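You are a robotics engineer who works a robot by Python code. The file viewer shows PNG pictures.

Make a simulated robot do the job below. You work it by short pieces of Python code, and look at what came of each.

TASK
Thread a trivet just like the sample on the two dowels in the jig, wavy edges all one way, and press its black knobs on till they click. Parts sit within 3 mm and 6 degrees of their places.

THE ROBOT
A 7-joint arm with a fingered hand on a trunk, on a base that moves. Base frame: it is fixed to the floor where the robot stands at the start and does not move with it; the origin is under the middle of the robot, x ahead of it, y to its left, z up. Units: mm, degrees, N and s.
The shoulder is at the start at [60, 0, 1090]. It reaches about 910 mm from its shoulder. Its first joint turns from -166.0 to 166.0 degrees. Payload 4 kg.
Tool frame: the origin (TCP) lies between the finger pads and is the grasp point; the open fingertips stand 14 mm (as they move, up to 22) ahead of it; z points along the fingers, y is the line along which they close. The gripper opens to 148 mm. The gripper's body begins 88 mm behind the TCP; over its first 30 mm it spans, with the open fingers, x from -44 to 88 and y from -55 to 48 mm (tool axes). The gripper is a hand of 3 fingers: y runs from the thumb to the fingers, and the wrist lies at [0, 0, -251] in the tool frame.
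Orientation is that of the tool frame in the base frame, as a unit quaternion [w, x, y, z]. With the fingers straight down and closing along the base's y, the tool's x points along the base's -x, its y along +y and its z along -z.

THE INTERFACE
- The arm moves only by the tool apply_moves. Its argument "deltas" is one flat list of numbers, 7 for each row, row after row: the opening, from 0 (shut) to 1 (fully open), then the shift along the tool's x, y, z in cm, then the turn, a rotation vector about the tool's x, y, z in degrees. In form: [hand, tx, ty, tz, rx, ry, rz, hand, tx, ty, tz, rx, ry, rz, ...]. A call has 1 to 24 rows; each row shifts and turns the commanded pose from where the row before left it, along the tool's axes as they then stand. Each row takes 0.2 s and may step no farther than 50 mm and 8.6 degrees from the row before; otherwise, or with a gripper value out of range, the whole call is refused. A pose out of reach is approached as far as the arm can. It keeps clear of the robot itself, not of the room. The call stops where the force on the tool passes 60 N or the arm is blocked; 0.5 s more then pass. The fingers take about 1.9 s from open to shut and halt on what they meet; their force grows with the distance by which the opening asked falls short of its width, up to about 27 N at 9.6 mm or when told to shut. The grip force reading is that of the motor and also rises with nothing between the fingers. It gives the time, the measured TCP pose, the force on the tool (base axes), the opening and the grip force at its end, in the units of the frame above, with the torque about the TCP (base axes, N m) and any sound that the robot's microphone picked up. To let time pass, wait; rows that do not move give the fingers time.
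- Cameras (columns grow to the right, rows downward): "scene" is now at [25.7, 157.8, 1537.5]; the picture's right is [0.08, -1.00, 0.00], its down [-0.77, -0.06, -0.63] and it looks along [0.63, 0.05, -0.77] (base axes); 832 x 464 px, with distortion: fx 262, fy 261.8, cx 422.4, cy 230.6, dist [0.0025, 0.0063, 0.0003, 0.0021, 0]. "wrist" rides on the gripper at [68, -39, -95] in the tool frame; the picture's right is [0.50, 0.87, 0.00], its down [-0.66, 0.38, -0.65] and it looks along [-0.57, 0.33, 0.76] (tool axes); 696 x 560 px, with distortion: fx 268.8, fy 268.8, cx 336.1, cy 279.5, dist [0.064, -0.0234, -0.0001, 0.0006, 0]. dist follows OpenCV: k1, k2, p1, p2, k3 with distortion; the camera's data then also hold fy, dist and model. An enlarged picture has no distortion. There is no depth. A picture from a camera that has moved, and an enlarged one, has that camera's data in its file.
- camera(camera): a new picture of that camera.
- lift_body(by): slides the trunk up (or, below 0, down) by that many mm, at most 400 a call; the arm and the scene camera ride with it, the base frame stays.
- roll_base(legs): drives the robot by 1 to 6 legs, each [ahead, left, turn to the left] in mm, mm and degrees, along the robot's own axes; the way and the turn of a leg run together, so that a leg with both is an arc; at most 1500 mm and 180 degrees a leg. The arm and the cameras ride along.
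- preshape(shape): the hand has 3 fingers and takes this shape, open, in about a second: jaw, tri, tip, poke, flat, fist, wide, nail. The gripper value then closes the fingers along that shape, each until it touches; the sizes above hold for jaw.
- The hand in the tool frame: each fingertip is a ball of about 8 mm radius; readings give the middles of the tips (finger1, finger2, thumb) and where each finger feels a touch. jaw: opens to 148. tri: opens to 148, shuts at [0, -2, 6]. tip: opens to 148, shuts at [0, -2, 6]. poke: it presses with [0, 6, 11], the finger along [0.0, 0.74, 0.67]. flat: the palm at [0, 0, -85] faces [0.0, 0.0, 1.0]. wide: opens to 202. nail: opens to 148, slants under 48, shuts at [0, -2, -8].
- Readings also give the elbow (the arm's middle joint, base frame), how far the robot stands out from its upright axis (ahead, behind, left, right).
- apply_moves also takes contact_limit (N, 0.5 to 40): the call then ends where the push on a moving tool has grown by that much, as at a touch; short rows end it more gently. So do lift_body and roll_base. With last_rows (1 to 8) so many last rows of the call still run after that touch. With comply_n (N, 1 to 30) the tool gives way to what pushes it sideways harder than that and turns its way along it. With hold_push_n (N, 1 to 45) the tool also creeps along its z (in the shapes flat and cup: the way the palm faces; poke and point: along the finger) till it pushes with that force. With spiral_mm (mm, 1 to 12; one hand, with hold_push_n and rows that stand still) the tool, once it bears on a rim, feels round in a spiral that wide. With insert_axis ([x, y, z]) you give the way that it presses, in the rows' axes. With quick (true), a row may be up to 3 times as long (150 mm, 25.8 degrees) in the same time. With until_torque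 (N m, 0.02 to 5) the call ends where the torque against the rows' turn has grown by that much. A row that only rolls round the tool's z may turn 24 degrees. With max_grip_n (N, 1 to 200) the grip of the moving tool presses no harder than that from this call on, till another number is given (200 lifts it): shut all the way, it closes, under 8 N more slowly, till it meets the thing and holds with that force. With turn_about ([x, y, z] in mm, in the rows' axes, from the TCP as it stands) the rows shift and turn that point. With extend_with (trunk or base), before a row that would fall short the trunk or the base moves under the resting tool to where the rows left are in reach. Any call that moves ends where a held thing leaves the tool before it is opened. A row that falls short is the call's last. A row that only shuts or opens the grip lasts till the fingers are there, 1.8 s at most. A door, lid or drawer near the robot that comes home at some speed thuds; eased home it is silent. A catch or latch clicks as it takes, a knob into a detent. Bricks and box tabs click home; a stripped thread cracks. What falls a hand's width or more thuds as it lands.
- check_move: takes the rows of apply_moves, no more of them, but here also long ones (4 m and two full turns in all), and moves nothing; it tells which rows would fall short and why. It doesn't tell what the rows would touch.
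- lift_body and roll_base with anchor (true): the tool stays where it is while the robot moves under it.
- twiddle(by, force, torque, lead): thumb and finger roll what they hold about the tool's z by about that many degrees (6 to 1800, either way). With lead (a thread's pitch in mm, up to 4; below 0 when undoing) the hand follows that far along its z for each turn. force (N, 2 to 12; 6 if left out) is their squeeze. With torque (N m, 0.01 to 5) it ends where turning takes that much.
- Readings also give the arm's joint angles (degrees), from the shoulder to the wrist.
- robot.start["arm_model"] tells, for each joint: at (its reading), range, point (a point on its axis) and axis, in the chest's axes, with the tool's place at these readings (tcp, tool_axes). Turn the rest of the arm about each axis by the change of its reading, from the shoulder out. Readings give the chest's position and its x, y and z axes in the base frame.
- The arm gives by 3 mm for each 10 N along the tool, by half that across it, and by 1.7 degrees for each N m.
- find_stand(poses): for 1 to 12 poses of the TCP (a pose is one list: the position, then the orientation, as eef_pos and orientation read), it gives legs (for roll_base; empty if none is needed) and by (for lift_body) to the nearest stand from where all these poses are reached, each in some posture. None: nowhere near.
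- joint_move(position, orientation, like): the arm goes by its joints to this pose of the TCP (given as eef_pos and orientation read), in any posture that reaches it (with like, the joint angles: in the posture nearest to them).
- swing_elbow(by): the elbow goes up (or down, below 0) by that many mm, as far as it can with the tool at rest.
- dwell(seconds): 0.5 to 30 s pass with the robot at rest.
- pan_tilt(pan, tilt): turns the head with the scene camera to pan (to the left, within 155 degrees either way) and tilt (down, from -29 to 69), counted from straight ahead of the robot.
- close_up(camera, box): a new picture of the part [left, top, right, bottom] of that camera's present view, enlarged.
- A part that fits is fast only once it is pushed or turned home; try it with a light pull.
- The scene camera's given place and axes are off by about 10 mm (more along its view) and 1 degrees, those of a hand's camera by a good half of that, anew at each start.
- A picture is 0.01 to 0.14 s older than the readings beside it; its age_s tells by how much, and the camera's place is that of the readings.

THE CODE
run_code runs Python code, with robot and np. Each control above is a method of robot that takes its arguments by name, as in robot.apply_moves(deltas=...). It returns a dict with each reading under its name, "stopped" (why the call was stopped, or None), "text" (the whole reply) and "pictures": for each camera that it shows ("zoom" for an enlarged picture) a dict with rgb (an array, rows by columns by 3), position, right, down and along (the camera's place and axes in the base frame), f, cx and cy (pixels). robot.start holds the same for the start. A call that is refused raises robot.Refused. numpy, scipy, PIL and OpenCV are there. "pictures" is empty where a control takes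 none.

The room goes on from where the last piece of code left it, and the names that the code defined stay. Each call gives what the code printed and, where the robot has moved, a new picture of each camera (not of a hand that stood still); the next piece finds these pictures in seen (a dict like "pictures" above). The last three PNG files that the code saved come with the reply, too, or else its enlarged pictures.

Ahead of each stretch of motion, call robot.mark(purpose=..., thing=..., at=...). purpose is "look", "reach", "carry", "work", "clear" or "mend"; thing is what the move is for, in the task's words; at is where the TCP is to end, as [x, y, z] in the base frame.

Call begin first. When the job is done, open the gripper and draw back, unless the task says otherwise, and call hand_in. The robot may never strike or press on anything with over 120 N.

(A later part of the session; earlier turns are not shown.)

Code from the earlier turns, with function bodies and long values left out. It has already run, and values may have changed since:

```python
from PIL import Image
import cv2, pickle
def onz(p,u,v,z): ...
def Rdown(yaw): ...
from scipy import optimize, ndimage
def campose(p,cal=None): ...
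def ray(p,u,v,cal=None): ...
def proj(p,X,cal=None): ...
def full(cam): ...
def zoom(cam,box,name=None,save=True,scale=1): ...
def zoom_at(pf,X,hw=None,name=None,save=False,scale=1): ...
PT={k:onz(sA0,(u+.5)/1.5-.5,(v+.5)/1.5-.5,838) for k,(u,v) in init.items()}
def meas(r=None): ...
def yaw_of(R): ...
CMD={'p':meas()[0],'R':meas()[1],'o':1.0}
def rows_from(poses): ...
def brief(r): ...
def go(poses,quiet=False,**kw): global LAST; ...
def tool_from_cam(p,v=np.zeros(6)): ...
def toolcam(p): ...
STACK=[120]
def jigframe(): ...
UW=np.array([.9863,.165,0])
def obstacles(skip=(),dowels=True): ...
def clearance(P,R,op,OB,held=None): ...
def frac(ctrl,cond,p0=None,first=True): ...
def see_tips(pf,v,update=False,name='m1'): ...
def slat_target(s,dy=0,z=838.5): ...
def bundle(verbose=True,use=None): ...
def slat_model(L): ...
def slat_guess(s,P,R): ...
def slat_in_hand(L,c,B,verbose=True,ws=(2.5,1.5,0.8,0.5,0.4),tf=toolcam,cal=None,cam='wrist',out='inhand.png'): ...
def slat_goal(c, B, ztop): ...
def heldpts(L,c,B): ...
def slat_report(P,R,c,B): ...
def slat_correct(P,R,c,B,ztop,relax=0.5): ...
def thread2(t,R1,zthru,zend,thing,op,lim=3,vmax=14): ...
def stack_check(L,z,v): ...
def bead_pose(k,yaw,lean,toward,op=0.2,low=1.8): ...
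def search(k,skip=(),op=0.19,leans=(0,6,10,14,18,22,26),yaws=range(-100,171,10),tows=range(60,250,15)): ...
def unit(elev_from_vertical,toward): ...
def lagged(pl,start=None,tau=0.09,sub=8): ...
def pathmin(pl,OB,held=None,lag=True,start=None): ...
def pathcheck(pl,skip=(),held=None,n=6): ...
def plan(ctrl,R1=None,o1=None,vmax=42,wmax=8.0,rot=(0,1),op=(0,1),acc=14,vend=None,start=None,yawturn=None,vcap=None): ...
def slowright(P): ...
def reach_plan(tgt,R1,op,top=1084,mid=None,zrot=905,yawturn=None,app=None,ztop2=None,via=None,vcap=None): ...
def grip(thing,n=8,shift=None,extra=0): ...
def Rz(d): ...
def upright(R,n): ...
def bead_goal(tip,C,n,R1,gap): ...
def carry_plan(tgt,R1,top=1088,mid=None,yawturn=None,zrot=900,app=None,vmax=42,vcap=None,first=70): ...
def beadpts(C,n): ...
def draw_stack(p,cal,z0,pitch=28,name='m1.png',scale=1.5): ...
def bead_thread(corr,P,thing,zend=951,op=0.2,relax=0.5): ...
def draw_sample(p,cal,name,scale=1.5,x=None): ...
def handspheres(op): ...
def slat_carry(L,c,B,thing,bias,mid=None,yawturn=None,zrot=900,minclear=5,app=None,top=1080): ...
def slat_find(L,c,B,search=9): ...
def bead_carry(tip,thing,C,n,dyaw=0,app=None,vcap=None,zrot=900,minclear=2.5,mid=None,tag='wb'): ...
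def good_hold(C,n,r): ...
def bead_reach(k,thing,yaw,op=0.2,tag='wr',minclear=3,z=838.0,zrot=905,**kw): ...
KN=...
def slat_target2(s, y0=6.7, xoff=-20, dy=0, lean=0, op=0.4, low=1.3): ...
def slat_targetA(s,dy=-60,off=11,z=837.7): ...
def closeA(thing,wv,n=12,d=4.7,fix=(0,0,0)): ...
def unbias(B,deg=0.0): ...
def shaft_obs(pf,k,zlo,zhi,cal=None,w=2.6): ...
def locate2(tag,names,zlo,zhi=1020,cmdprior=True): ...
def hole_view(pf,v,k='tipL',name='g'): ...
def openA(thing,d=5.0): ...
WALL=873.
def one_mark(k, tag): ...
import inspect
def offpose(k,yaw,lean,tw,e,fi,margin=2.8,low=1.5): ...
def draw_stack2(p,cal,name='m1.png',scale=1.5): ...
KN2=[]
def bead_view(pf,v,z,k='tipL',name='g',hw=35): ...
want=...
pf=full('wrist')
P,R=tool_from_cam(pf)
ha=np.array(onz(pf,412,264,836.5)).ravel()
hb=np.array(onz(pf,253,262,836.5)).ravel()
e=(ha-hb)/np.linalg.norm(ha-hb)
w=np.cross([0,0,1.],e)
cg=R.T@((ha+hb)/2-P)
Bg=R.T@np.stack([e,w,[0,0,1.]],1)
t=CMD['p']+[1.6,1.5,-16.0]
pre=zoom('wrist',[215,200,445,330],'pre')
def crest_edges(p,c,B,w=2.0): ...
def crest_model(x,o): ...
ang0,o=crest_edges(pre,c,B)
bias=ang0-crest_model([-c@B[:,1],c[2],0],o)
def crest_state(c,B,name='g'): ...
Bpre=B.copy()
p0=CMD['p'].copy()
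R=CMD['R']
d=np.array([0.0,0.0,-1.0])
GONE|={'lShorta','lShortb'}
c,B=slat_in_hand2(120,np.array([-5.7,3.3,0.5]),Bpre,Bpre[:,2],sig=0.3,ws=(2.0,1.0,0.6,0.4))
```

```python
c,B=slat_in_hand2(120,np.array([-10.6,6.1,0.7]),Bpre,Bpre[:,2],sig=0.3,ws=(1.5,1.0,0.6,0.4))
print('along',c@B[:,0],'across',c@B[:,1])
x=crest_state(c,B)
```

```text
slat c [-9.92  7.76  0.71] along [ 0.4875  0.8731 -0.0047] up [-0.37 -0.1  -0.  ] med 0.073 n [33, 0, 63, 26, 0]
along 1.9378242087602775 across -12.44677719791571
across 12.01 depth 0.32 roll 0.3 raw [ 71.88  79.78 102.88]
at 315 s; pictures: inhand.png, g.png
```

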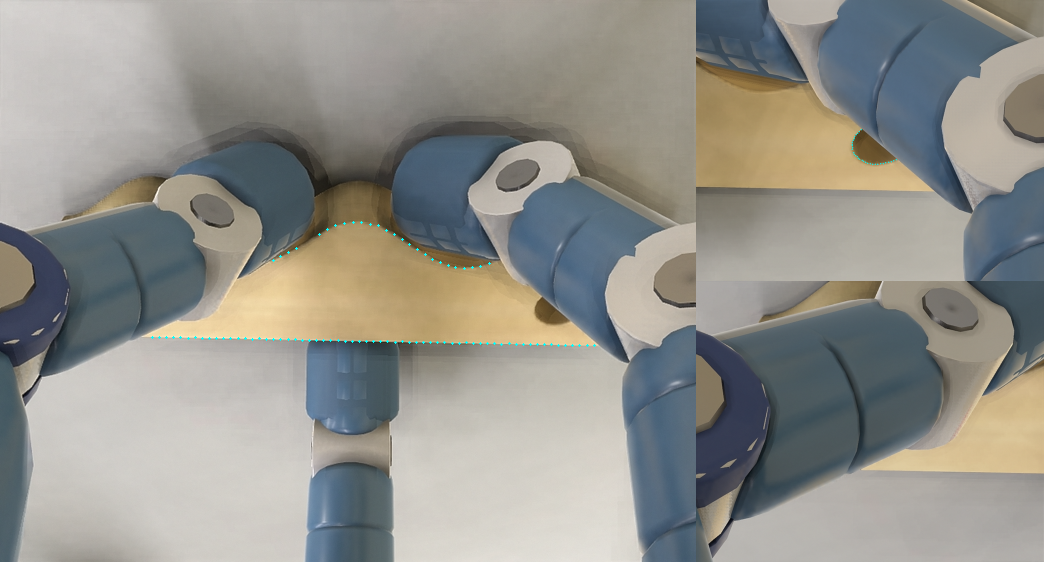

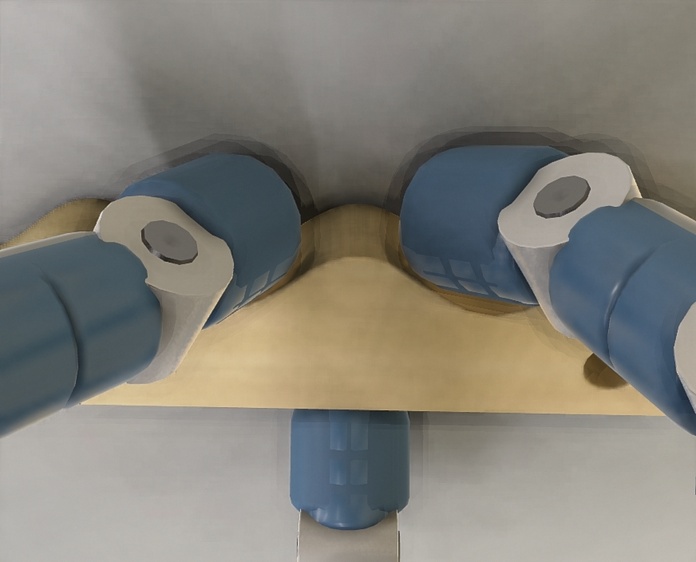

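```python
p0=CMD['p'].copy();R=CMD['R']
robot.mark(purpose='mend',thing='short light slat',at=list(p0+[0,0,13]))
r=go([(p0+[0,0,z],R,0.0) for z in (1,3,6,9.5,12,13,13,13,13,13)])
if not r['stopped']:
    c,B=slat_in_hand2(120,c,B,B[:,2],sig=0.5,ws=(1.5,1.0,0.6,0.4))
    print('along',c@B[:,0],'across',c@B[:,1])
    x=crest_state(c,B)
```

```text
t 317.5 stop: None pos [715.7 441.4 848. ] yaw -31.6 err [-1.6 -0.5 -2. ] [0.14 0.21 0.38] F [0.5, 0.2, 0.2] gap 24.6 gf 3.4
   tips [[14.6, 8.7, 6.2], [-24.5, 13.5, 5.7], [0.5, -16.4, 5.2]] j [-21.1, 50.8, -5.6, 78.4, 5.8, 51.2, 56.1] elbow [470.1, 324.1, 1274.8] chest z 1090.1
   > mean force: [-0.22, 0.0, -0.28]
   > touch: [[9.2, 8.1, 6.2], [-19.7, 11.5, 5.4], [-3.3, -11.0, 5.0]]
   > joints allow a turn about the tool's z of: [140.0, -270.0]
slat c [-10.25   7.24   0.34] along [ 0.4956  0.8684 -0.0157] up [-1.83  0.   -0.  ] med 0.067 n [35, 0, 64, 21, 0]
along 1.1980053358613276 across -12.498155473197004
across 11.70 depth -0.33 roll 1.6 raw [ 71.95  80.25 102.96]
at 318 s; pictures: scene, wrist, inhand.png, g.png
```

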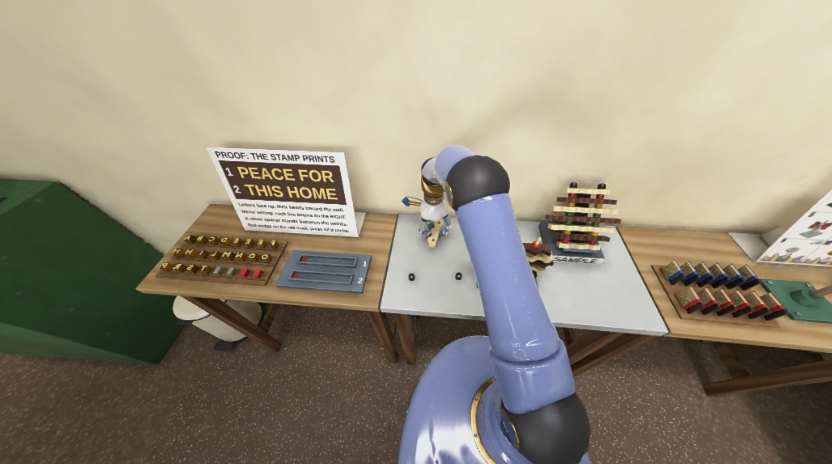

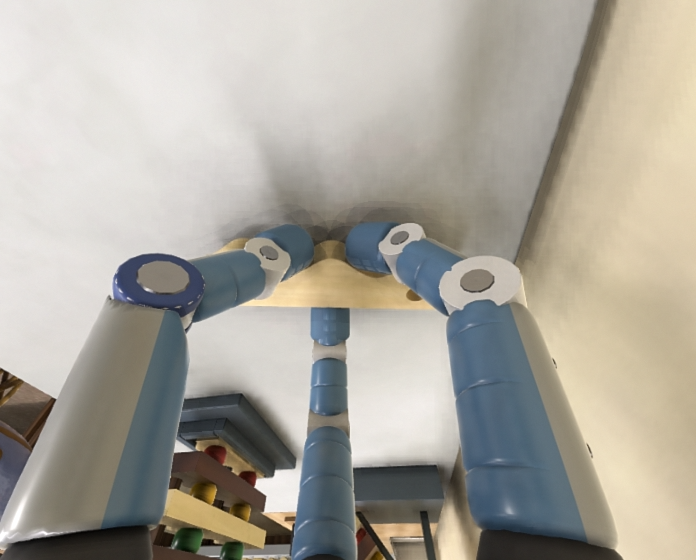

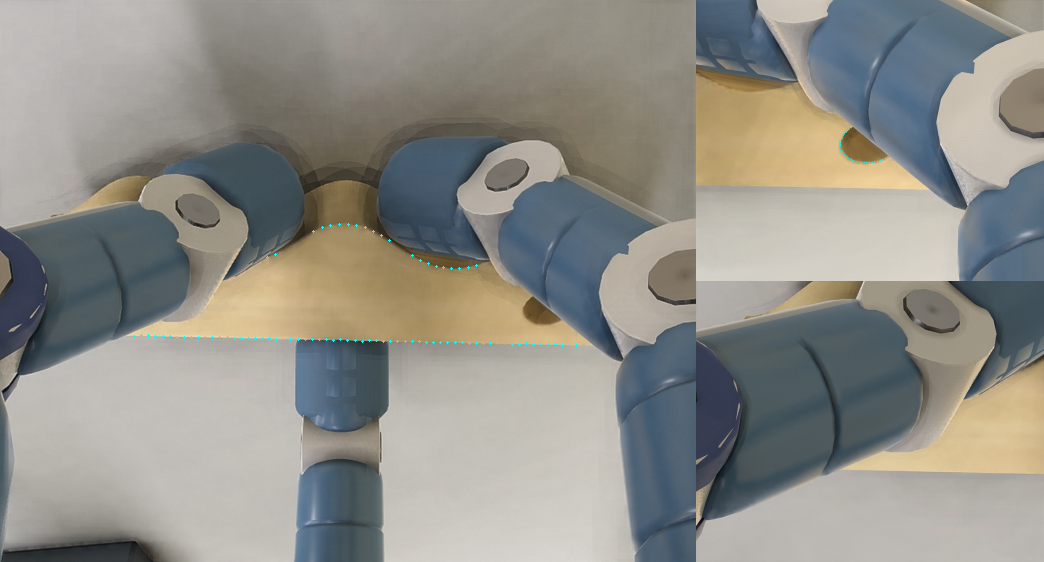

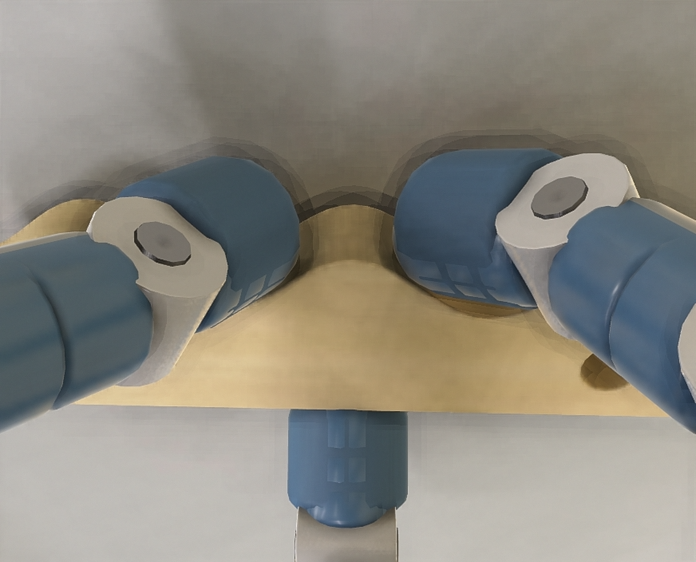

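```python
r=robot.dwell(seconds=1.5);LAST=r;brief(r)
c,B=slat_in_hand2(120,c,B,B[:,2],sig=0.5,ws=(1.0,0.6,0.4))
print('along',c@B[:,0],'across',c@B[:,1])
x=crest_state(c,B)
```

```text
t 319.0 stop: None pos [715.7 441.4 848. ] yaw -31.6 err [-1.6 -0.5 -2. ] [0.14 0.21 0.38] F [-0.7, -1.0, -0.8] gap 24.6 gf 3.5
   tips [[14.6, 8.7, 6.2], [-24.5, 13.5, 5.7], [0.5, -16.4, 5.2]] j [-21.1, 50.8, -5.6, 78.4, 5.8, 51.2, 56.1] elbow [470.1, 324.1, 1274.8] chest z 1090.1
   > mean force: [-0.12, -0.03, -0.35]
   > touch: [[8.4, 8.3, 5.8], [-19.3, 12.3, 6.2], [-3.6, -11.1, 5.8]]
slat c [-10.01   7.01   0.03] along [ 0.4949  0.8688 -0.0151] up [-2.09  0.19 -0.  ] med 0.071 n [35, 0, 63, 23, 0]
along 1.1373674093107429 across -12.16382183646481
across 11.68 depth -0.36 roll 1.5 raw [ 71.95  80.22 102.97]
at 319 s; pictures: scene, wrist, inhand.png, g.png
```

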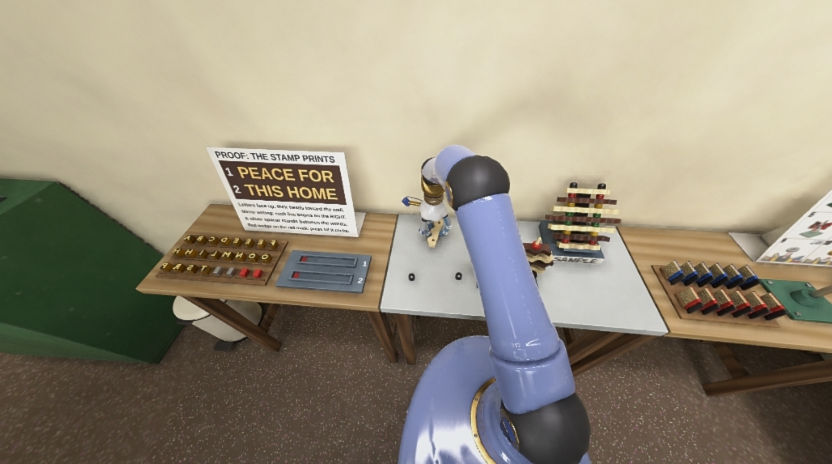

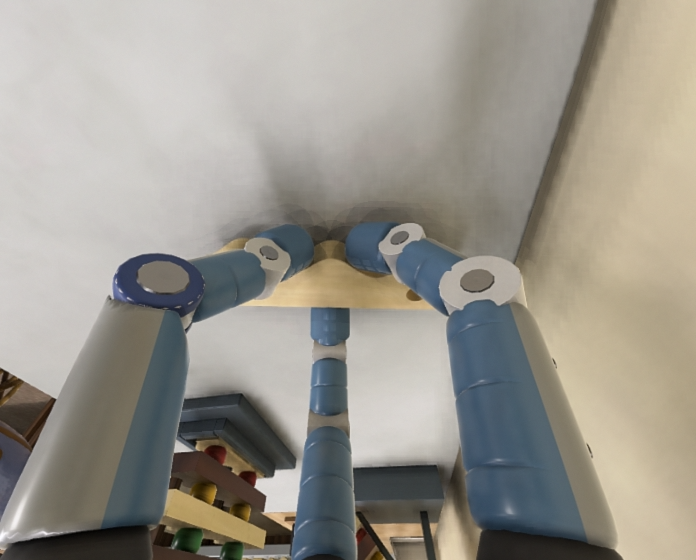

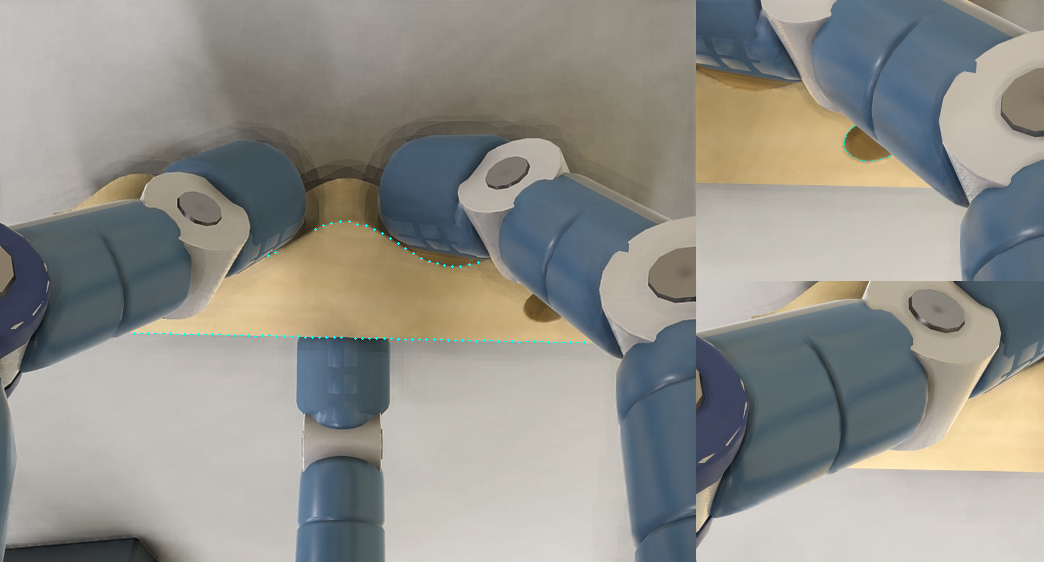

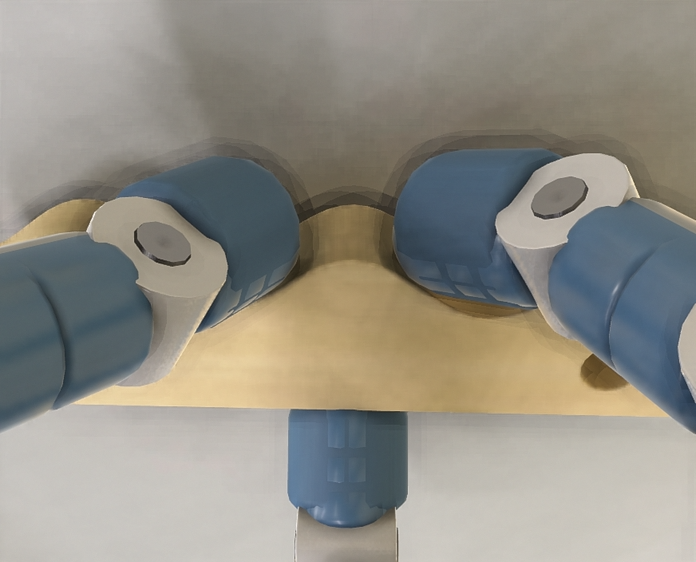

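```python
t,Rg=slat_goal(c,B,1025.8+14+9);t=t+np.array([0.3,0.0,1.2]);p0=CMD['p']
ctrl=[p0+[-3,-5,70],[670,350,1075],[t[0],t[1],1086],t]
a=frac(ctrl,lambda P:P[:,2]>900)
pl=plan(ctrl,Rg,None,rot=(a,0.95),vend=4,acc=3,vmax=22,wmax=6)
b=pathcheck(pl,held=heldpts(120,c,B),n=7)
H=[(p-0+heldpts(120,c,B)@R_.T)@UW for p,R_,o in pl];print('held-wall',WALL-max(h.max() for h in H))
if min(x[0] for x in b.values())>6:
    robot.mark(purpose='carry',thing='short light slat',at=[t[0],t[1],1016])
    r=go(pl)
    if not r['stopped']:
        pf=full('wrist');P,R=tool_from_cam(pf);print(P)
        c,B=slat_in_hand2(120,c,B,B[:,2],sig=0.5,ws=(1.5,1.0,0.6,0.4))
        x=crest_state(c,B)
        slat_report(P,R,c,B)
        draw_stack2(pf,None)
```

```text
28 rows; clearance [('held-dowel', 10.5, 'z1049'), ('fing-dowel', 25.0, 'z1049'), ('wall', 27.7, '~z850'), ('held-stack', 67.0, '~z1056'), ('fing-stack', 87.4, '~z1067'), ('held-k1', 115.1, 'z852'), ('held-k2', 115.6, '~z869')]
held-wall 33.112953830519245
t 325.6 stop: None pos [ 596.4  183.4 1048.2] yaw 69.7 err [ 0.3 -0.6 -1.4] [ 0.07  0.02 -0.  ] F [-0.3, 0.1, -0.3] gap 25.5 gf 3.0
   tips [[14.8, 8.9, 5.3], [-24.2, 15.1, 6.0], [0.5, -16.4, 5.2]] j [10.0, 4.0, 0.7, 114.8, -0.7, 59.1, -68.0] elbow [286.0, 179.6, 1420.8] chest z 1090.1
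   > touch: [[8.5, 9.3, 5.0], [-20.1, 12.2, 6.3], [-2.6, -11.4, 4.4]]
   > joints allow a turn about the tool's z of: [240.0, -100.0]
[ 596.61539561  185.17224535 1048.45067066]
slat c [-8.9   6.42 -1.65] along [ 0.4852  0.8743 -0.0117] up [-1.79  0.22 -0.  ] med 0.057 n [39, 0, 64, 17, 0]
across 11.86 depth -0.65 roll 0.7 raw [ 72.28  80.37 103.38]
   tipL tip - hole bottom [  0.15  -1.07 -10.52]
   tipR tip - hole bottom [  0.85  -0.96 -10.68]
   slat tilt (x,y) [-0.12  0.05]
at 326 s; pictures: scene, wrist, inhand.png, g.png, m1.png
```

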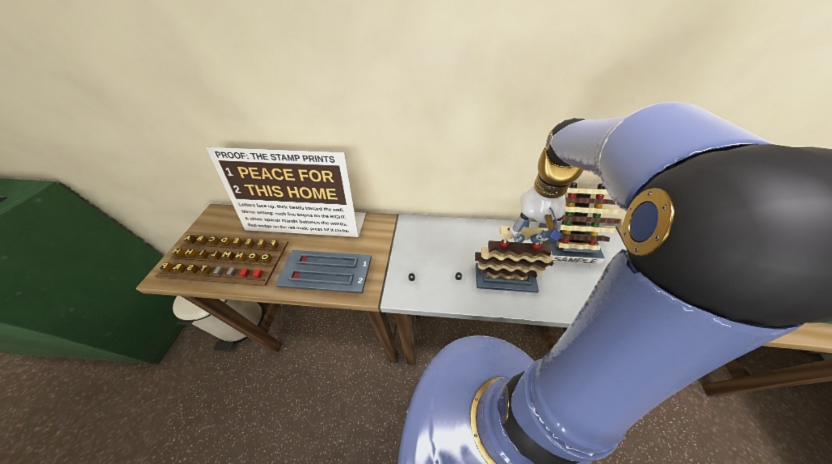

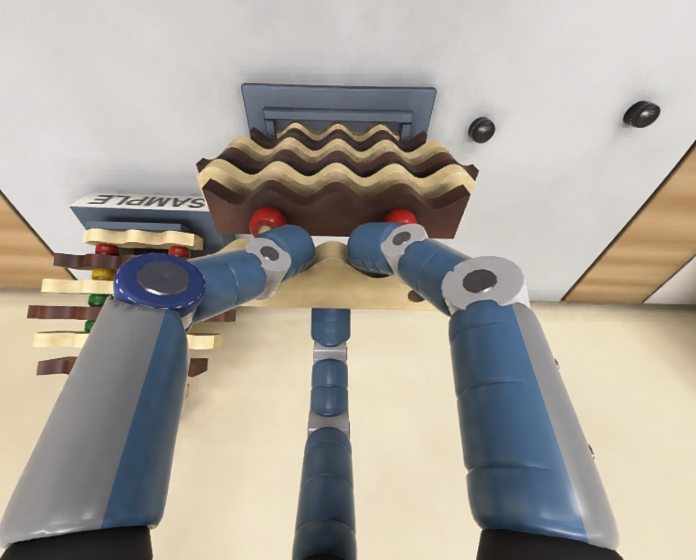

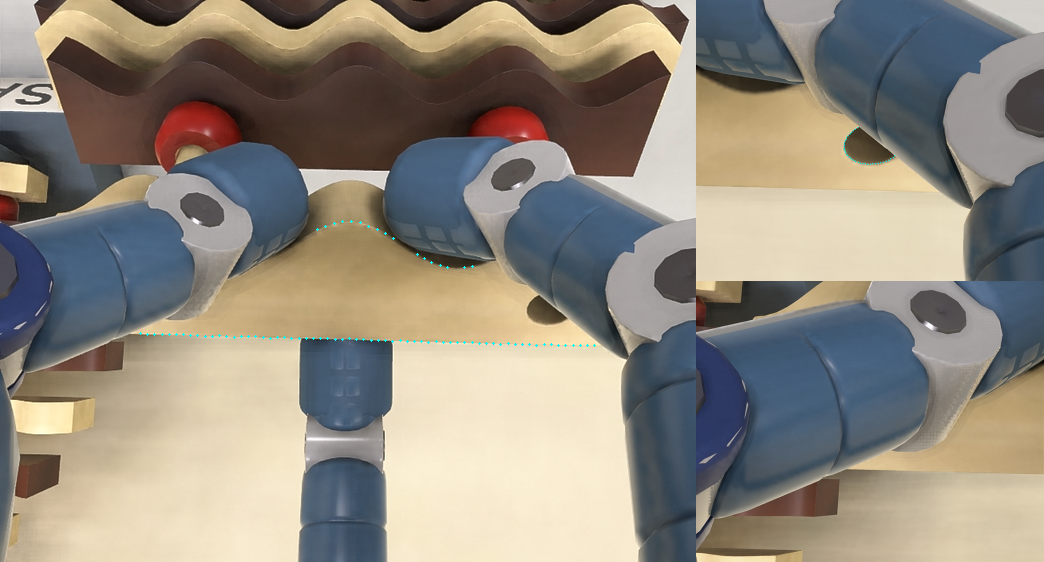

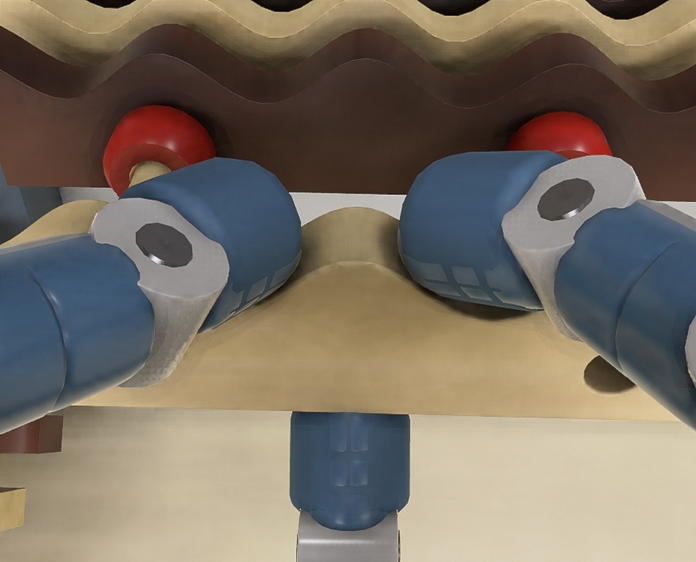

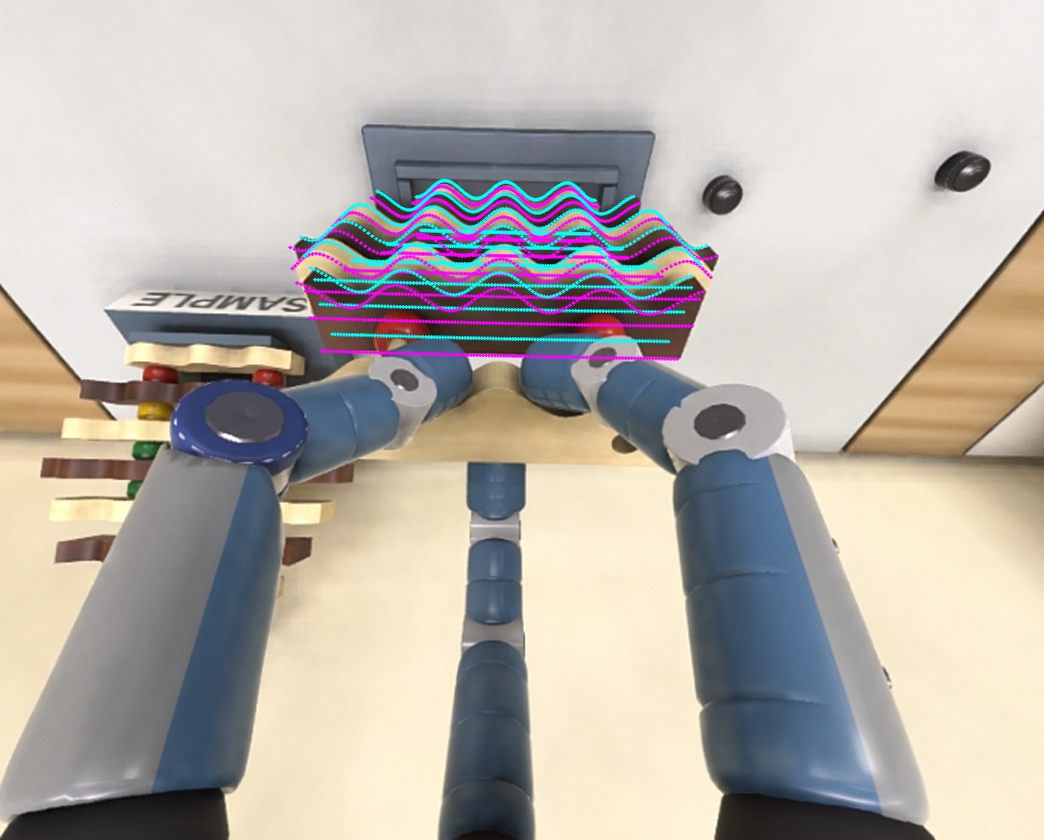

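```python
src=inspect.getsource(slat_in_hand)
src=src.replace("def slat_in_hand(L,c,B,verbose=True,","def slat_below(L,c,B,up0,sig=0.5,verbose=True,")
src=src.replace("m=M[M[:,4]==j] if j<2 else M[M[:,4]>=2]","m=M[M[:,4]==j][:2] if j<2 else M[M[:,4]>=2]")
src=src.replace("return ((X[:,:2]-mm[:,:2])*mm[:,2:4]).sum(1)*wt","return np.r_[((X[:,:2]-mm[:,:2])*mm[:,2:4]).sum(1)*wt,np.tile(np.degrees(B2[:2,2]-up0[:2])/sig*0.05,10)]")
exec(src)
cj,e,w=jigframe();Bj=np.stack([np.cross(w,[0,0,1.]),w,[0,0,1.]],1)
cg=R.T@(np.array([cj[0],cj[1],988.])-P);Bg=R.T@Bj
cs_,Bs_=slat_below(155,cg,Bg,Bg[:,2],sig=0.3,ws=(2.0,1.2,0.8,0.5),out='z1.png')
Ps=np.array([cj[0],cj[1],988.])-R@cs_;print('tcp from dark slat',Ps.round(2),'given',P.round(2),'read',meas()[0],'yaw diff',np.degrees(np.cross(Bg[:,0],Bs_[:,0])[2]))
ch=1.35*B[:,0]-12.1*B[:,1];ch[2]=-0.3;print(ch)
slat_report(Ps,R,ch,B)
bead_view(pf,np.zeros(6),1002,'tipR')
```

```text
slat c [-6.9   7.08 61.3 ] along [ 0.4908  0.8712 -0.0131] up [-1.84  0.18 -0.  ] med 0.056 n [2, 2, 43, 100, 56]
tcp from dark slat [ 596.73  183.34 1049.  ] given [ 596.62  185.17 1048.45] read [ 596.4  183.4 1048.2] yaw diff 0.1397448873845618
[-9.91837391  7.05299887 -0.3       ]
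   tipL tip - hole bottom [-1.18  0.53 -9.76]
   tipR tip - hole bottom [-0.48  0.65 -9.92]
   slat tilt (x,y) [-0.12  0.05]
at 326 s; pictures: z1.png, g.png
```

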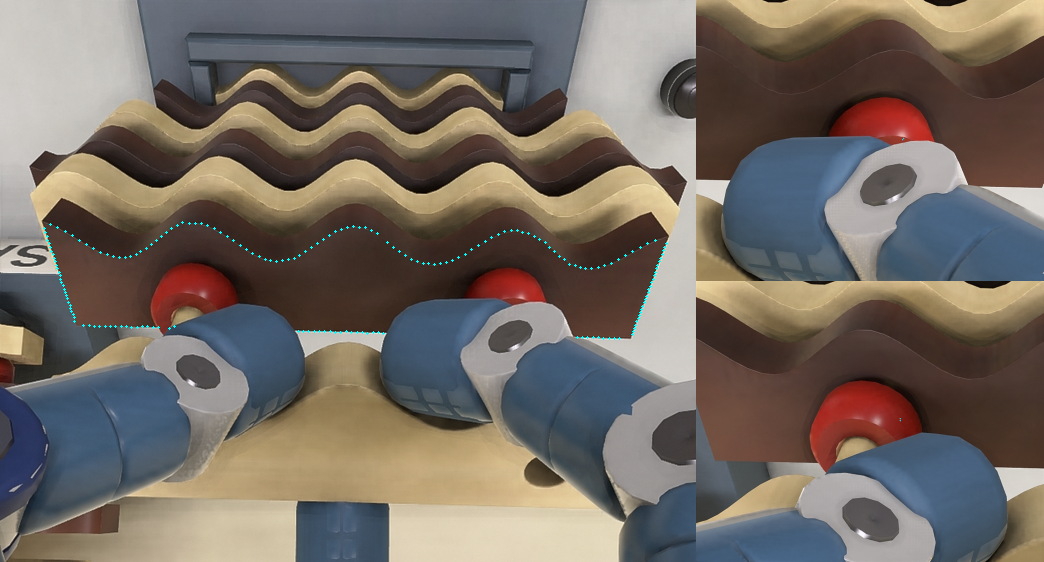

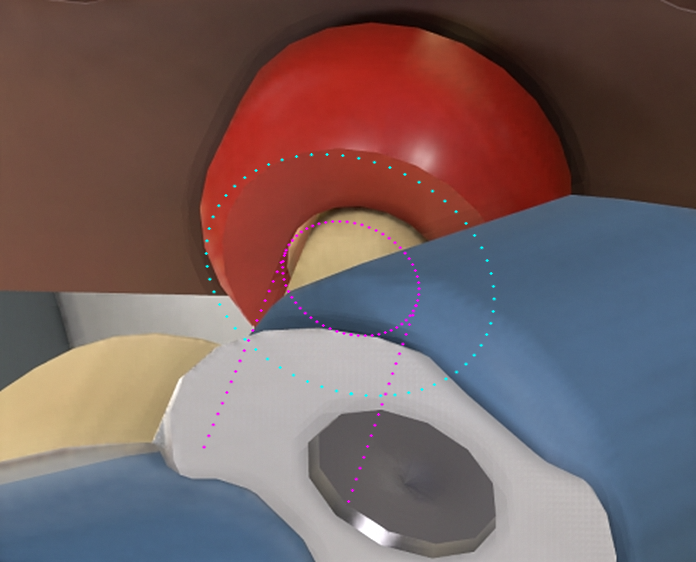

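```python
Pm=np.array([596.8,183.7,1048.7]);cm=ch*0.65+c*0.35
slat_report(Pm,R,cm,B)
t,R1=slat_correct(Pm,R,cm,B,1025.8+14+2.5,relax=0.0)
print(t-CMD['p'],CMD['p']-Pm,yaw_of(R1)-yaw_of(CMD['R']))
z0=CMD['p'][2]
robot.mark(purpose='carry',thing='short light slat',at=[t[0],t[1],1017.5])
r=go([(np.array([t[0],t[1],z]),R1,0.0) for z in (z0-3,z0-7,z0-10.5,z0-14,z0-18,z0-22.5,z0-27,1019.5,1017.7)],contact_limit=2.5)
pf=full('wrist');P,R=tool_from_cam(pf)
c2,B2=slat_in_hand2(120,c,B,B[:,2],sig=1,ws=(1.5,1.0,0.6,0.4));print(P,P+R@c2)
```

```text
tipL tip - hole bottom [-0.82  0.25 -9.91]
   tipR tip - hole bottom [ -0.12   0.36 -10.07]
   slat tilt (x,y) [-0.12  0.05]
[-0.41826061  0.19672207 -7.49614073] [-0.65893333  0.31520257  0.9371003 ] 0.5067428265472813
t 327.9 stop: None pos [ 595.1  183.1 1017.7] yaw 70.3 err [-0.6 -1.1  0. ] [-0.01 -0.22  0.08] F [0.7, 0.3, 0.0] gap 25.5 gf 3.3
   tips [[14.8, 8.9, 5.3], [-23.9, 14.2, 4.6], [0.5, -16.4, 5.2]] j [10.0, 6.2, 0.7, 118.1, -0.7, 53.6, -68.5] elbow [299.3, 177.6, 1419.1] chest z 1090.1
   > touch: [[8.8, 9.8, 5.3], [-19.1, 12.5, 5.2], [-3.7, -10.6, 4.9]]
   > joints allow a turn about the tool's z of: [240.0, -100.0]
slat c [-8.4   5.36 -2.02] along [ 0.4858  0.8739 -0.019 ] up [-1.37 -0.48 -0.  ] med 0.052 n [37, 0, 20, 17, 0]
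[ 596.77874071  184.41344859 1017.22050731] [ 606.41765093  186.65737362 1019.54912877]
at 328 s; pictures: scene, wrist, inhand.png
```

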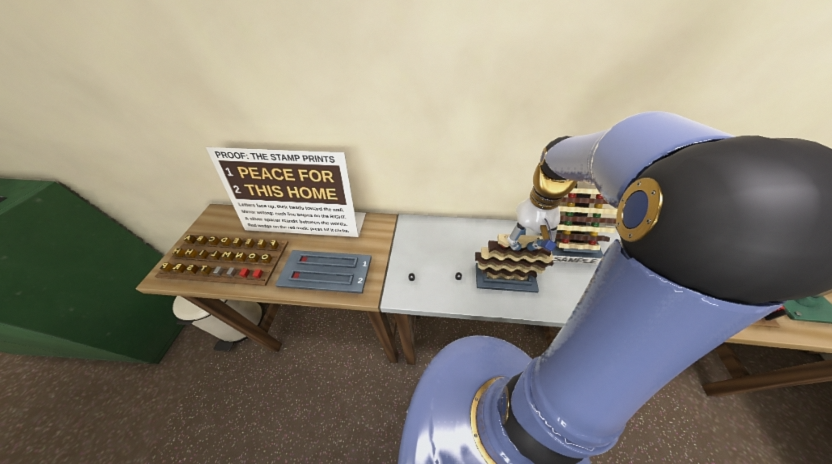

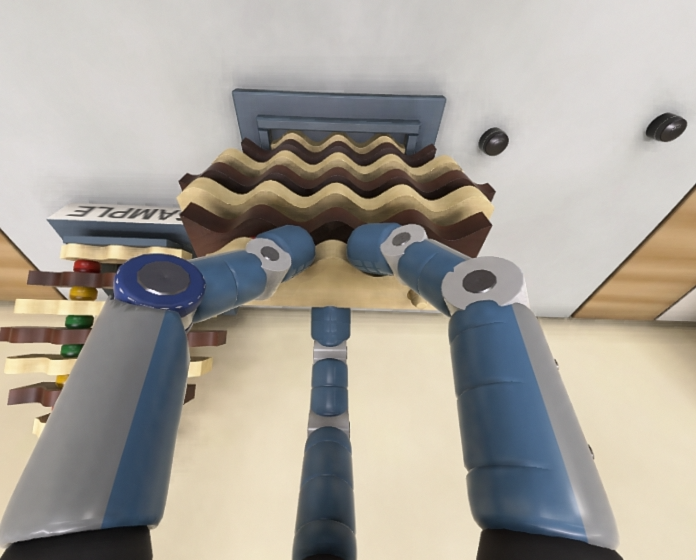

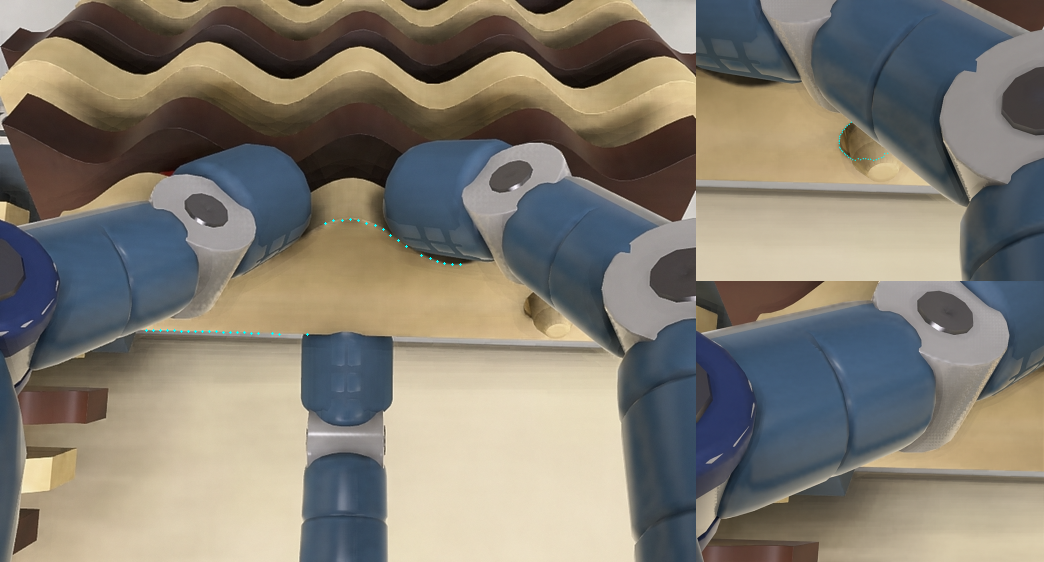

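```python
robot.mark(purpose='clear',thing='short light slat',at=list(CMD['p']))
r=go([(CMD['p'],CMD['R'],0.28),(CMD['p'],CMD['R'],0.37)])
STACK.append(120)
pf=full('wrist');P,R=tool_from_cam(pf)
cg=R.T@(np.array([cj[0],cj[1],1016.])-P);Bg=R.T@Bj
zoom('wrist',[190,190,470,340],'z1')
zoom('scene',[460,170,630,300],'z2')
print([(k,) for k,p,cal in KN2]);print(type(KN),len(KN))
```

```text
t 329.6 stop: None pos [ 595.1  183.  1017.8] yaw 70.3 err [-0.6 -1.2  0.1] [-0.01 -0.22  0.08] F [-0.3, 0.5, 0.3] gap 56.9 gf 0.0
   tips [[30.1, 18.0, 5.0], [-30.6, 18.9, 6.6], [-0.1, -36.2, 5.1]] j [10.0, 6.2, 0.7, 118.1, -0.7, 53.6, -68.5] elbow [299.3, 177.6, 1419.1] chest z 1090.1
   > mean force: [0.01, -0.3, -0.15]
   > joints allow a turn about the tool's z of: [240.0, -100.0]
[('k1',), ('k2',), ('k2',)]
<class 'list'> 2
at 330 s; pictures: scene, wrist, z1.png, z2.png
```

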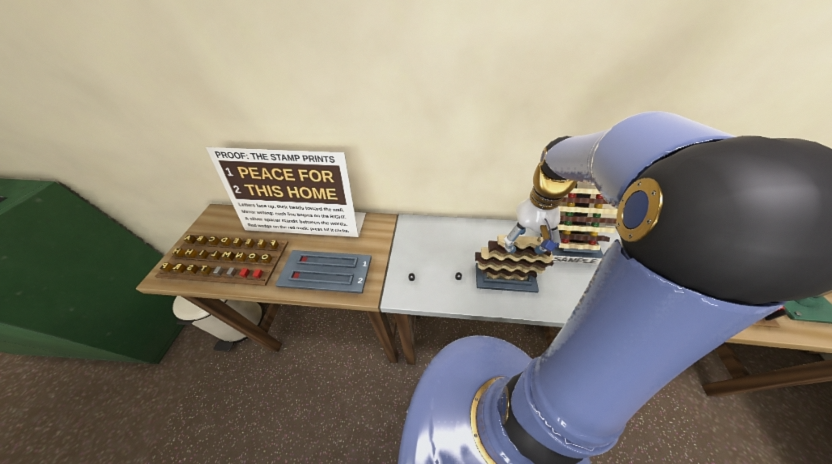

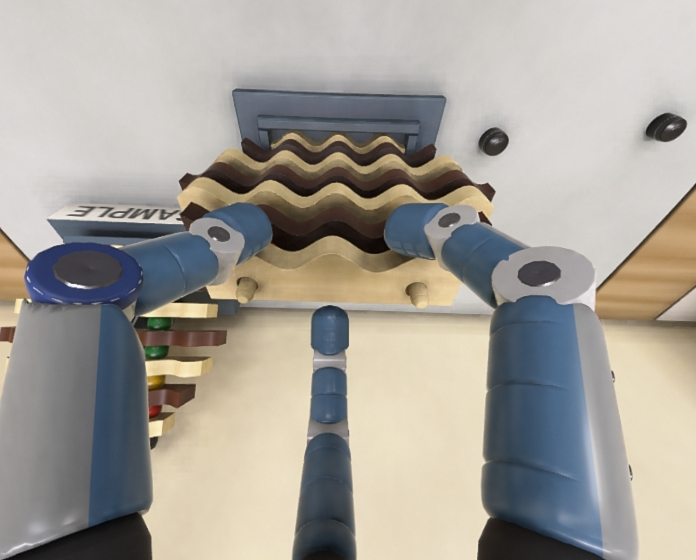

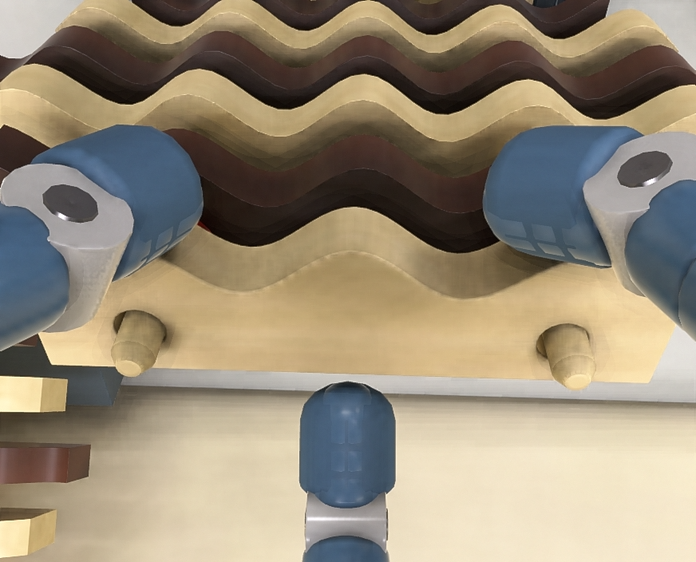

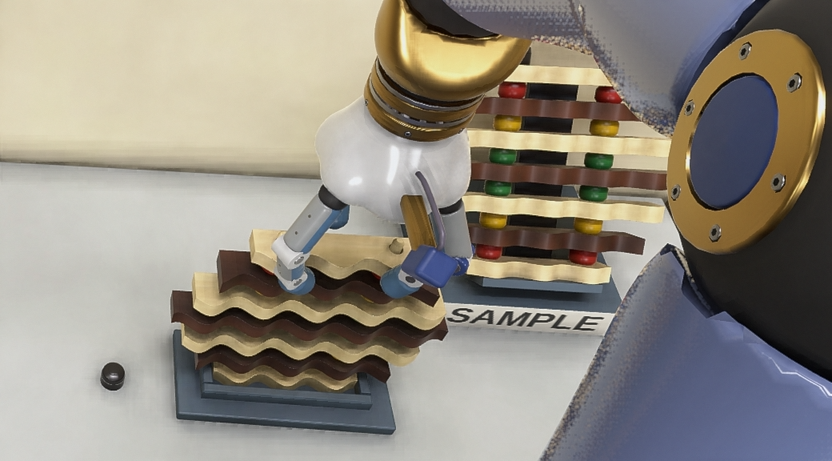

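```python
k,p,cal=KN2[0];cal={'wrist':cal}
G={'base':[(103,280),(115,240),(135,205),(165,170),(205,135),(260,100),(310,81),(357,77)],
'r1':[(180,355),(185,325),(202,293),(225,263),(256,233),(291,203),(333,177),(377,157),(420,147),(460,146),(496,151),(187,385),(200,404)],
'r2':[(243,420),(244,390),(250,361),(262,335),(286,308),(318,283),(353,258),(390,238),(428,221),(467,211),(503,207),(580,232),(586,258),(583,286),(295,457),(327,460)],
'r3':[(362,400),(368,360),(386,330),(425,305),(470,292),(535,320),(525,355),(480,400),(420,428),(380,428)]}
def kres(x,raw=False):
    out=[]
    for g,(r_,z) in zip(G,((x[2],0),(x[3],x[4]),(x[5],x[6]),(x[7],x[8]))):
        for u,v_ in G[g]:
            o,d=ray(p,u,v_,cal);X=o+d*(822.5+z-o[2])/d[2];out.append(np.hypot(*(X[:2]-x[:2]))-r_)
    return np.array(out+[(x[2]-x[3])*5])
s=optimize.least_squares(kres,[*PT['k1'][:2],10,10,10,9,15,5,18],loss='soft_l1',f_scale=0.1);print(s.x.round(2),np.abs(s.fun).round(2))
KX=s.x
im=p['rgb'].copy();a=np.linspace(0,2*np.pi,90)
for r_,z in((KX[2],0),(KX[3],KX[4]),(KX[5],KX[6]),(KX[7],KX[8])):
    for u,w_ in proj(p,np.c_[KX[0]+r_*np.cos(a),KX[1]+r_*np.sin(a),822.5+z+0*a],cal):cv2.circle(im,(int(u*16),int(w_*16)),16,(0,255,255),-1,cv2.LINE_AA,4)
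Image.fromarray(im).save('g.png')
pf=full('scene');zoom('scene',[555,170,625,210],'z1')
```

```text
[536.31 468.24  10.56  10.56   9.81   9.2   15.07   4.99  17.59] [0.16 0.03 0.1  0.16 0.09 0.18 0.32 0.19 0.05 0.12 0.01 0.1  0.21 0.03
 0.07 0.18 0.1  0.05 0.04 0.11 0.17 0.49 0.3  0.41 0.52 0.3  0.08 0.17
 0.25 0.15 0.15 0.09 0.21 0.   0.12 0.06 0.1  0.72 0.47 0.14 0.14 0.01
 0.03 0.01 0.01 0.11 0.05 0.02]
at 330 s; pictures: g.png, z1.png
```

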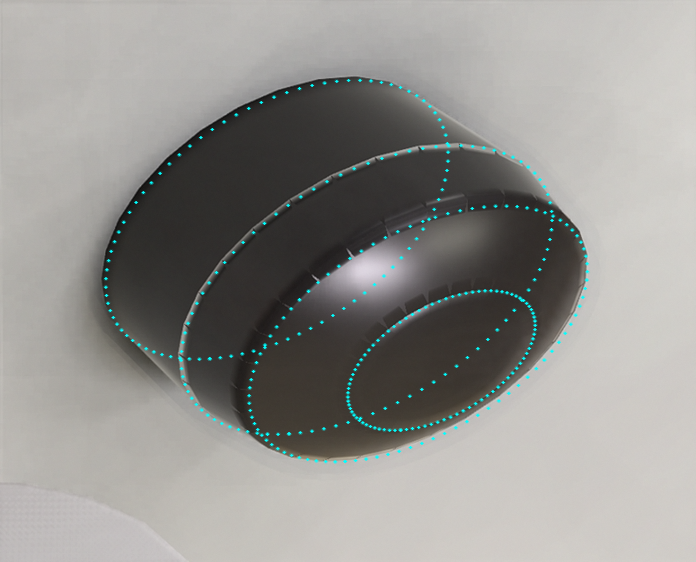

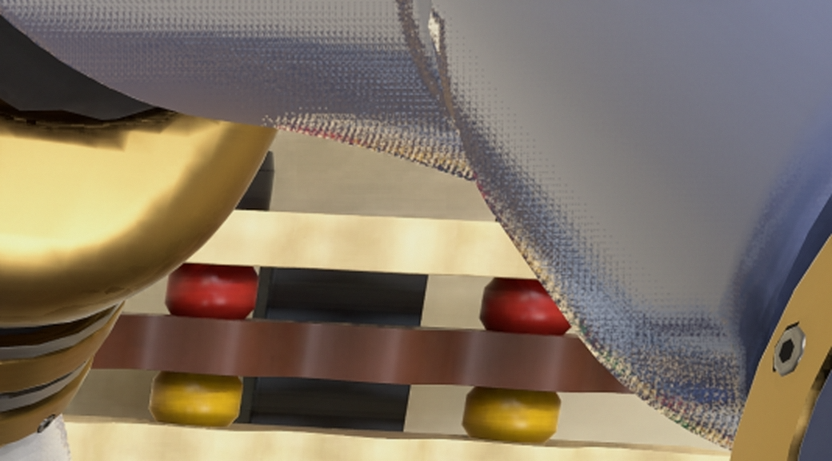

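```python
PT['k1'][:2]=KX[:2]
k,p,cal=KN2[2];cal={'wrist':cal}
G2={'base':[(117,272),(121,238),(140,203),(170,165),(210,128),(255,100),(300,80),(345,69)],
'r1':[(187,345),(192,315),(208,280),(230,247),(262,214),(300,184),(342,160),(385,142),(427,134),(466,135),(193,377)]}
def kres2(x):
    out=[]
    for g,(r_,z) in zip(G2,((KX[2],0),(KX[3],KX[4]))):
        for u,v_ in G2[g]:
            o,d=ray(p,u,v_,cal);X=o+d*(822.5+z-o[2])/d[2];out.append(np.hypot(*(X[:2]-x[:2]))-r_)
    return np.array(out)
s=optimize.least_squares(kres2,PT['k2'][:2]);print(s.x,s.fun.round(2));PT['k2'][:2]=s.x
def offpose(k,yaw,lean,tw,e,fi,margin=2.8,low=1.0,rad=18.5):
    r_=rad+e+margin;op=(r_-8)/74
    P1,R1,h=bead_pose(k,yaw,lean,tw,op,low)
    a=np.radians([30,150,270][fi]);d=R1@[np.cos(a),np.sin(a),0];d[2]=0;d/=np.linalg.norm(d)
    return P1-d*e,R1,op,h
OB=obstacles(['k2'])
for lean in (0,2,3,4):
  for e in (0,6,10,13):
    best=[]
    for yaw in range(-60,171,5):
      az=(yaw+90-np.array([30,150,270]))%360;fi=int(np.argmin(np.abs((az-279+180)%360-180)))
      for tw in ((85,100,115) if lean else [0]):
            P1,R1,op,h=offpose('k2',yaw,lean,tw,e,fi)
            m=(1e9,)
            for dz in (0,20,45):
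                cl=clearance(P1+unit(8,100)*dz,R1,op,OB);k=min(cl,key=cl.get);m=min(m,(round(float(cl[k]),1),k))
            best.append((m[0],yaw,tw,fi,m[1],round(op,2),h.round(1).tolist()))
    best.sort(reverse=True);seenY=[];o=[]
    for b_ in best:
        if all(abs(b_[1]-y)>25 for y in seenY):seenY.append(b_[1]);o.append(b_)
    print(lean,e,o[0],[x[:5] for x in o[1:3]])
```

```text
[573.95497863 326.99193984] [ 0.13  0.3   0.08 -0.06 -0.06 -0.1   0.    0.12 -0.07 -0.04 -0.08 -0.03
 -0.05 -0.    0.01  0.1   0.01 -0.12 -0.17]
0 0 (-6.4, 20, 0, 1, 'palm-stack', 0.18, [9.0, 9.0, 9.0]) [(-8.5, 135, 0, 2, 'palm-stack'), (-8.5, 90, 0, 2, 'palm-stack')]
0 6 (-2.0, 25, 0, 1, 'palm-stack', 0.26, [9.0, 9.0, 9.0]) [(-7.5, 90, 0, 2, 'palm-stack'), (-8.5, 150, 0, 2, 'palm-stack')]
0 10 (1.4, 25, 0, 1, 'palm-stack', 0.31, [9.0, 9.0, 9.0]) [(-5.8, 130, 0, 2, 'fing-stack'), (-6.0, 85, 0, 2, 'palm-stack')]
0 13 (3.1, 25, 0, 1, 'fing-stack', 0.36, [9.0, 9.0, 9.0]) [(-3.0, 85, 0, 2, 'palm-stack'), (-3.9, 130, 0, 2, 'fing-stack')]
2 0 (-2.9, 20, 115, 1, 'palm-stack', 0.18, [9.0, 10.3, 9.5]) [(-6.4, 140, 100, 2, 'palm-stack'), (-6.4, 70, 115, 2, 'palm-stack')]
2 6 (1.4, 25, 115, 1, 'palm-stack', 0.26, [9.0, 10.7, 9.8]) [(-5.9, -60, 115, 1, 'palm-stack'), (-6.0, 145, 100, 2, 'palm-stack')]
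2 10 (4.1, 25, 85, 1, 'fing-stack', 0.31, [9.0, 10.6, 10.6]) [(-3.0, 85, 100, 2, 'fing-stack'), (-3.9, -60, 115, 1, 'palm-stack')]
2 13 (6.2, 30, 115, 1, 'palm-stack', 0.36, [9.0, 11.1, 10.2]) [(-1.1, 135, 115, 2, 'palm-stack'), (-1.9, 85, 115, 2, 'fing-stack')]
3 0 (-1.3, 20, 100, 1, 'palm-stack', 0.18, [9.0, 10.9, 10.2]) [(-5.3, 140, 100, 2, 'palm-stack'), (-5.3, 65, 115, 2, 'palm-stack')]
3 6 (3.1, 25, 115, 1, 'palm-stack', 0.26, [9.0, 11.5, 10.2]) [(-4.3, -60, 115, 1, 'palm-stack'), (-4.7, 145, 100, 2, 'palm-stack')]
3 10 (5.4, 30, 115, 1, 'palm-stack', 0.31, [9.0, 11.8, 10.6]) [(-1.9, 85, 115, 2, 'fing-stack'), (-2.3, -60, 115, 1, 'palm-stack')]
3 13 (7.9, 30, 115, 1, 'palm-stack', 0.36, [9.0, 12.1, 10.8]) [(0.2, 135, 115, 2, 'fing-stack'), (-0.7, 80, 85, 2, 'palm-stack')]
4 0 (0.2, 20, 100, 1, 'fing-stack', 0.18, [9.0, 11.5, 10.7]) [(-4.1, 55, 100, 2, 'palm-stack'), (-4.2, 140, 100, 2, 'palm-stack')]
4 6 (4.5, 25, 100, 1, 'palm-stack', 0.26, [9.0, 12.2, 11.3]) [(-2.7, -60, 115, 1, 'palm-stack'), (-3.3, 85, 115, 2, 'palm-stack')]
4 10 (7.0, 30, 115, 1, 'palm-stack', 0.31, [9.0, 12.8, 11.2]) [(-0.7, -60, 115, 1, 'palm-stack'), (-1.0, 135, 115, 2, 'palm-stack')]
4 13 (9.3, 30, 115, 1, 'fing-stack', 0.36, [9.0, 13.1, 11.4]) [(1.1, 135, 100, 2, 'fing-stack'), (0.9, 80, 85, 2, 'palm-stack')]
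at 330 s; pictures: none, as the robot has not moved
```

```python
P1=np.array([*PT['k1'][:2],838.0]);R1=Rdown(65)
pl=reach_plan(P1+[0.5,-0.6,0.8],R1,0.21,zrot=930,top=1078);b=pathcheck(pl,['k1'],n=6)
txt=robot.check_move(deltas=rows_from(pl))['text'];print(txt)
if min(x[0] for k,x in b.items() if not 1010<int(x[1].strip('~z'))<1025)>5 and 'every row is in reach' in txt:
    robot.mark(purpose='reach',thing='black knob',at=list(P1))
    r=go(pl)
    pf=full('wrist');P,R=tool_from_cam(pf);print(P-P1)
    pk=toolcam(zoom_at(toolcam(pf),[0,0,6.],hw=45,name='z1',save=True))
```

```text
17 rows; clearance [('fing-stack', 2.9, 'z1020'), ('fing-dowel', 23.0, '~z1054'), ('palm-dowel', 77.4, '~z1018'), ('fing-k2', 96.9, 'z838'), ('cam-stack', 108.6, '~z1018'), ('wrist-dowel', 109.6, '~z1018')]
every row is in reach
fingertips at the last pose, as now bent (base frame): [[517.0, 496.0, 833.0], [572.0, 471.0, 832.0], [521.0, 435.0, 833.0]]
t 333.4 stop: None pos [535.2 467.7 839.4] yaw 65.4 err [-1.6  0.1  0.6] [-0.2   0.16  0.4 ] F [-0.3, 0.1, 0.2] gap 30.8 gf 0.1
   tips [[19.9, 12.0, 6.1], [-20.5, 12.1, 6.6], [-0.6, -24.2, 5.3]] j [-21.7, 35.7, 13.3, 113.1, -14.5, 32.9, -9.8] elbow [410.4, 304.8, 1341.9] chest z 1090.1
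   > joints allow a turn about the tool's z of: [250.0, -200.0]
[ 0.58576246 -0.32948332  1.4818382 ]
at 333 s; pictures: scene, wrist, z1.png
```

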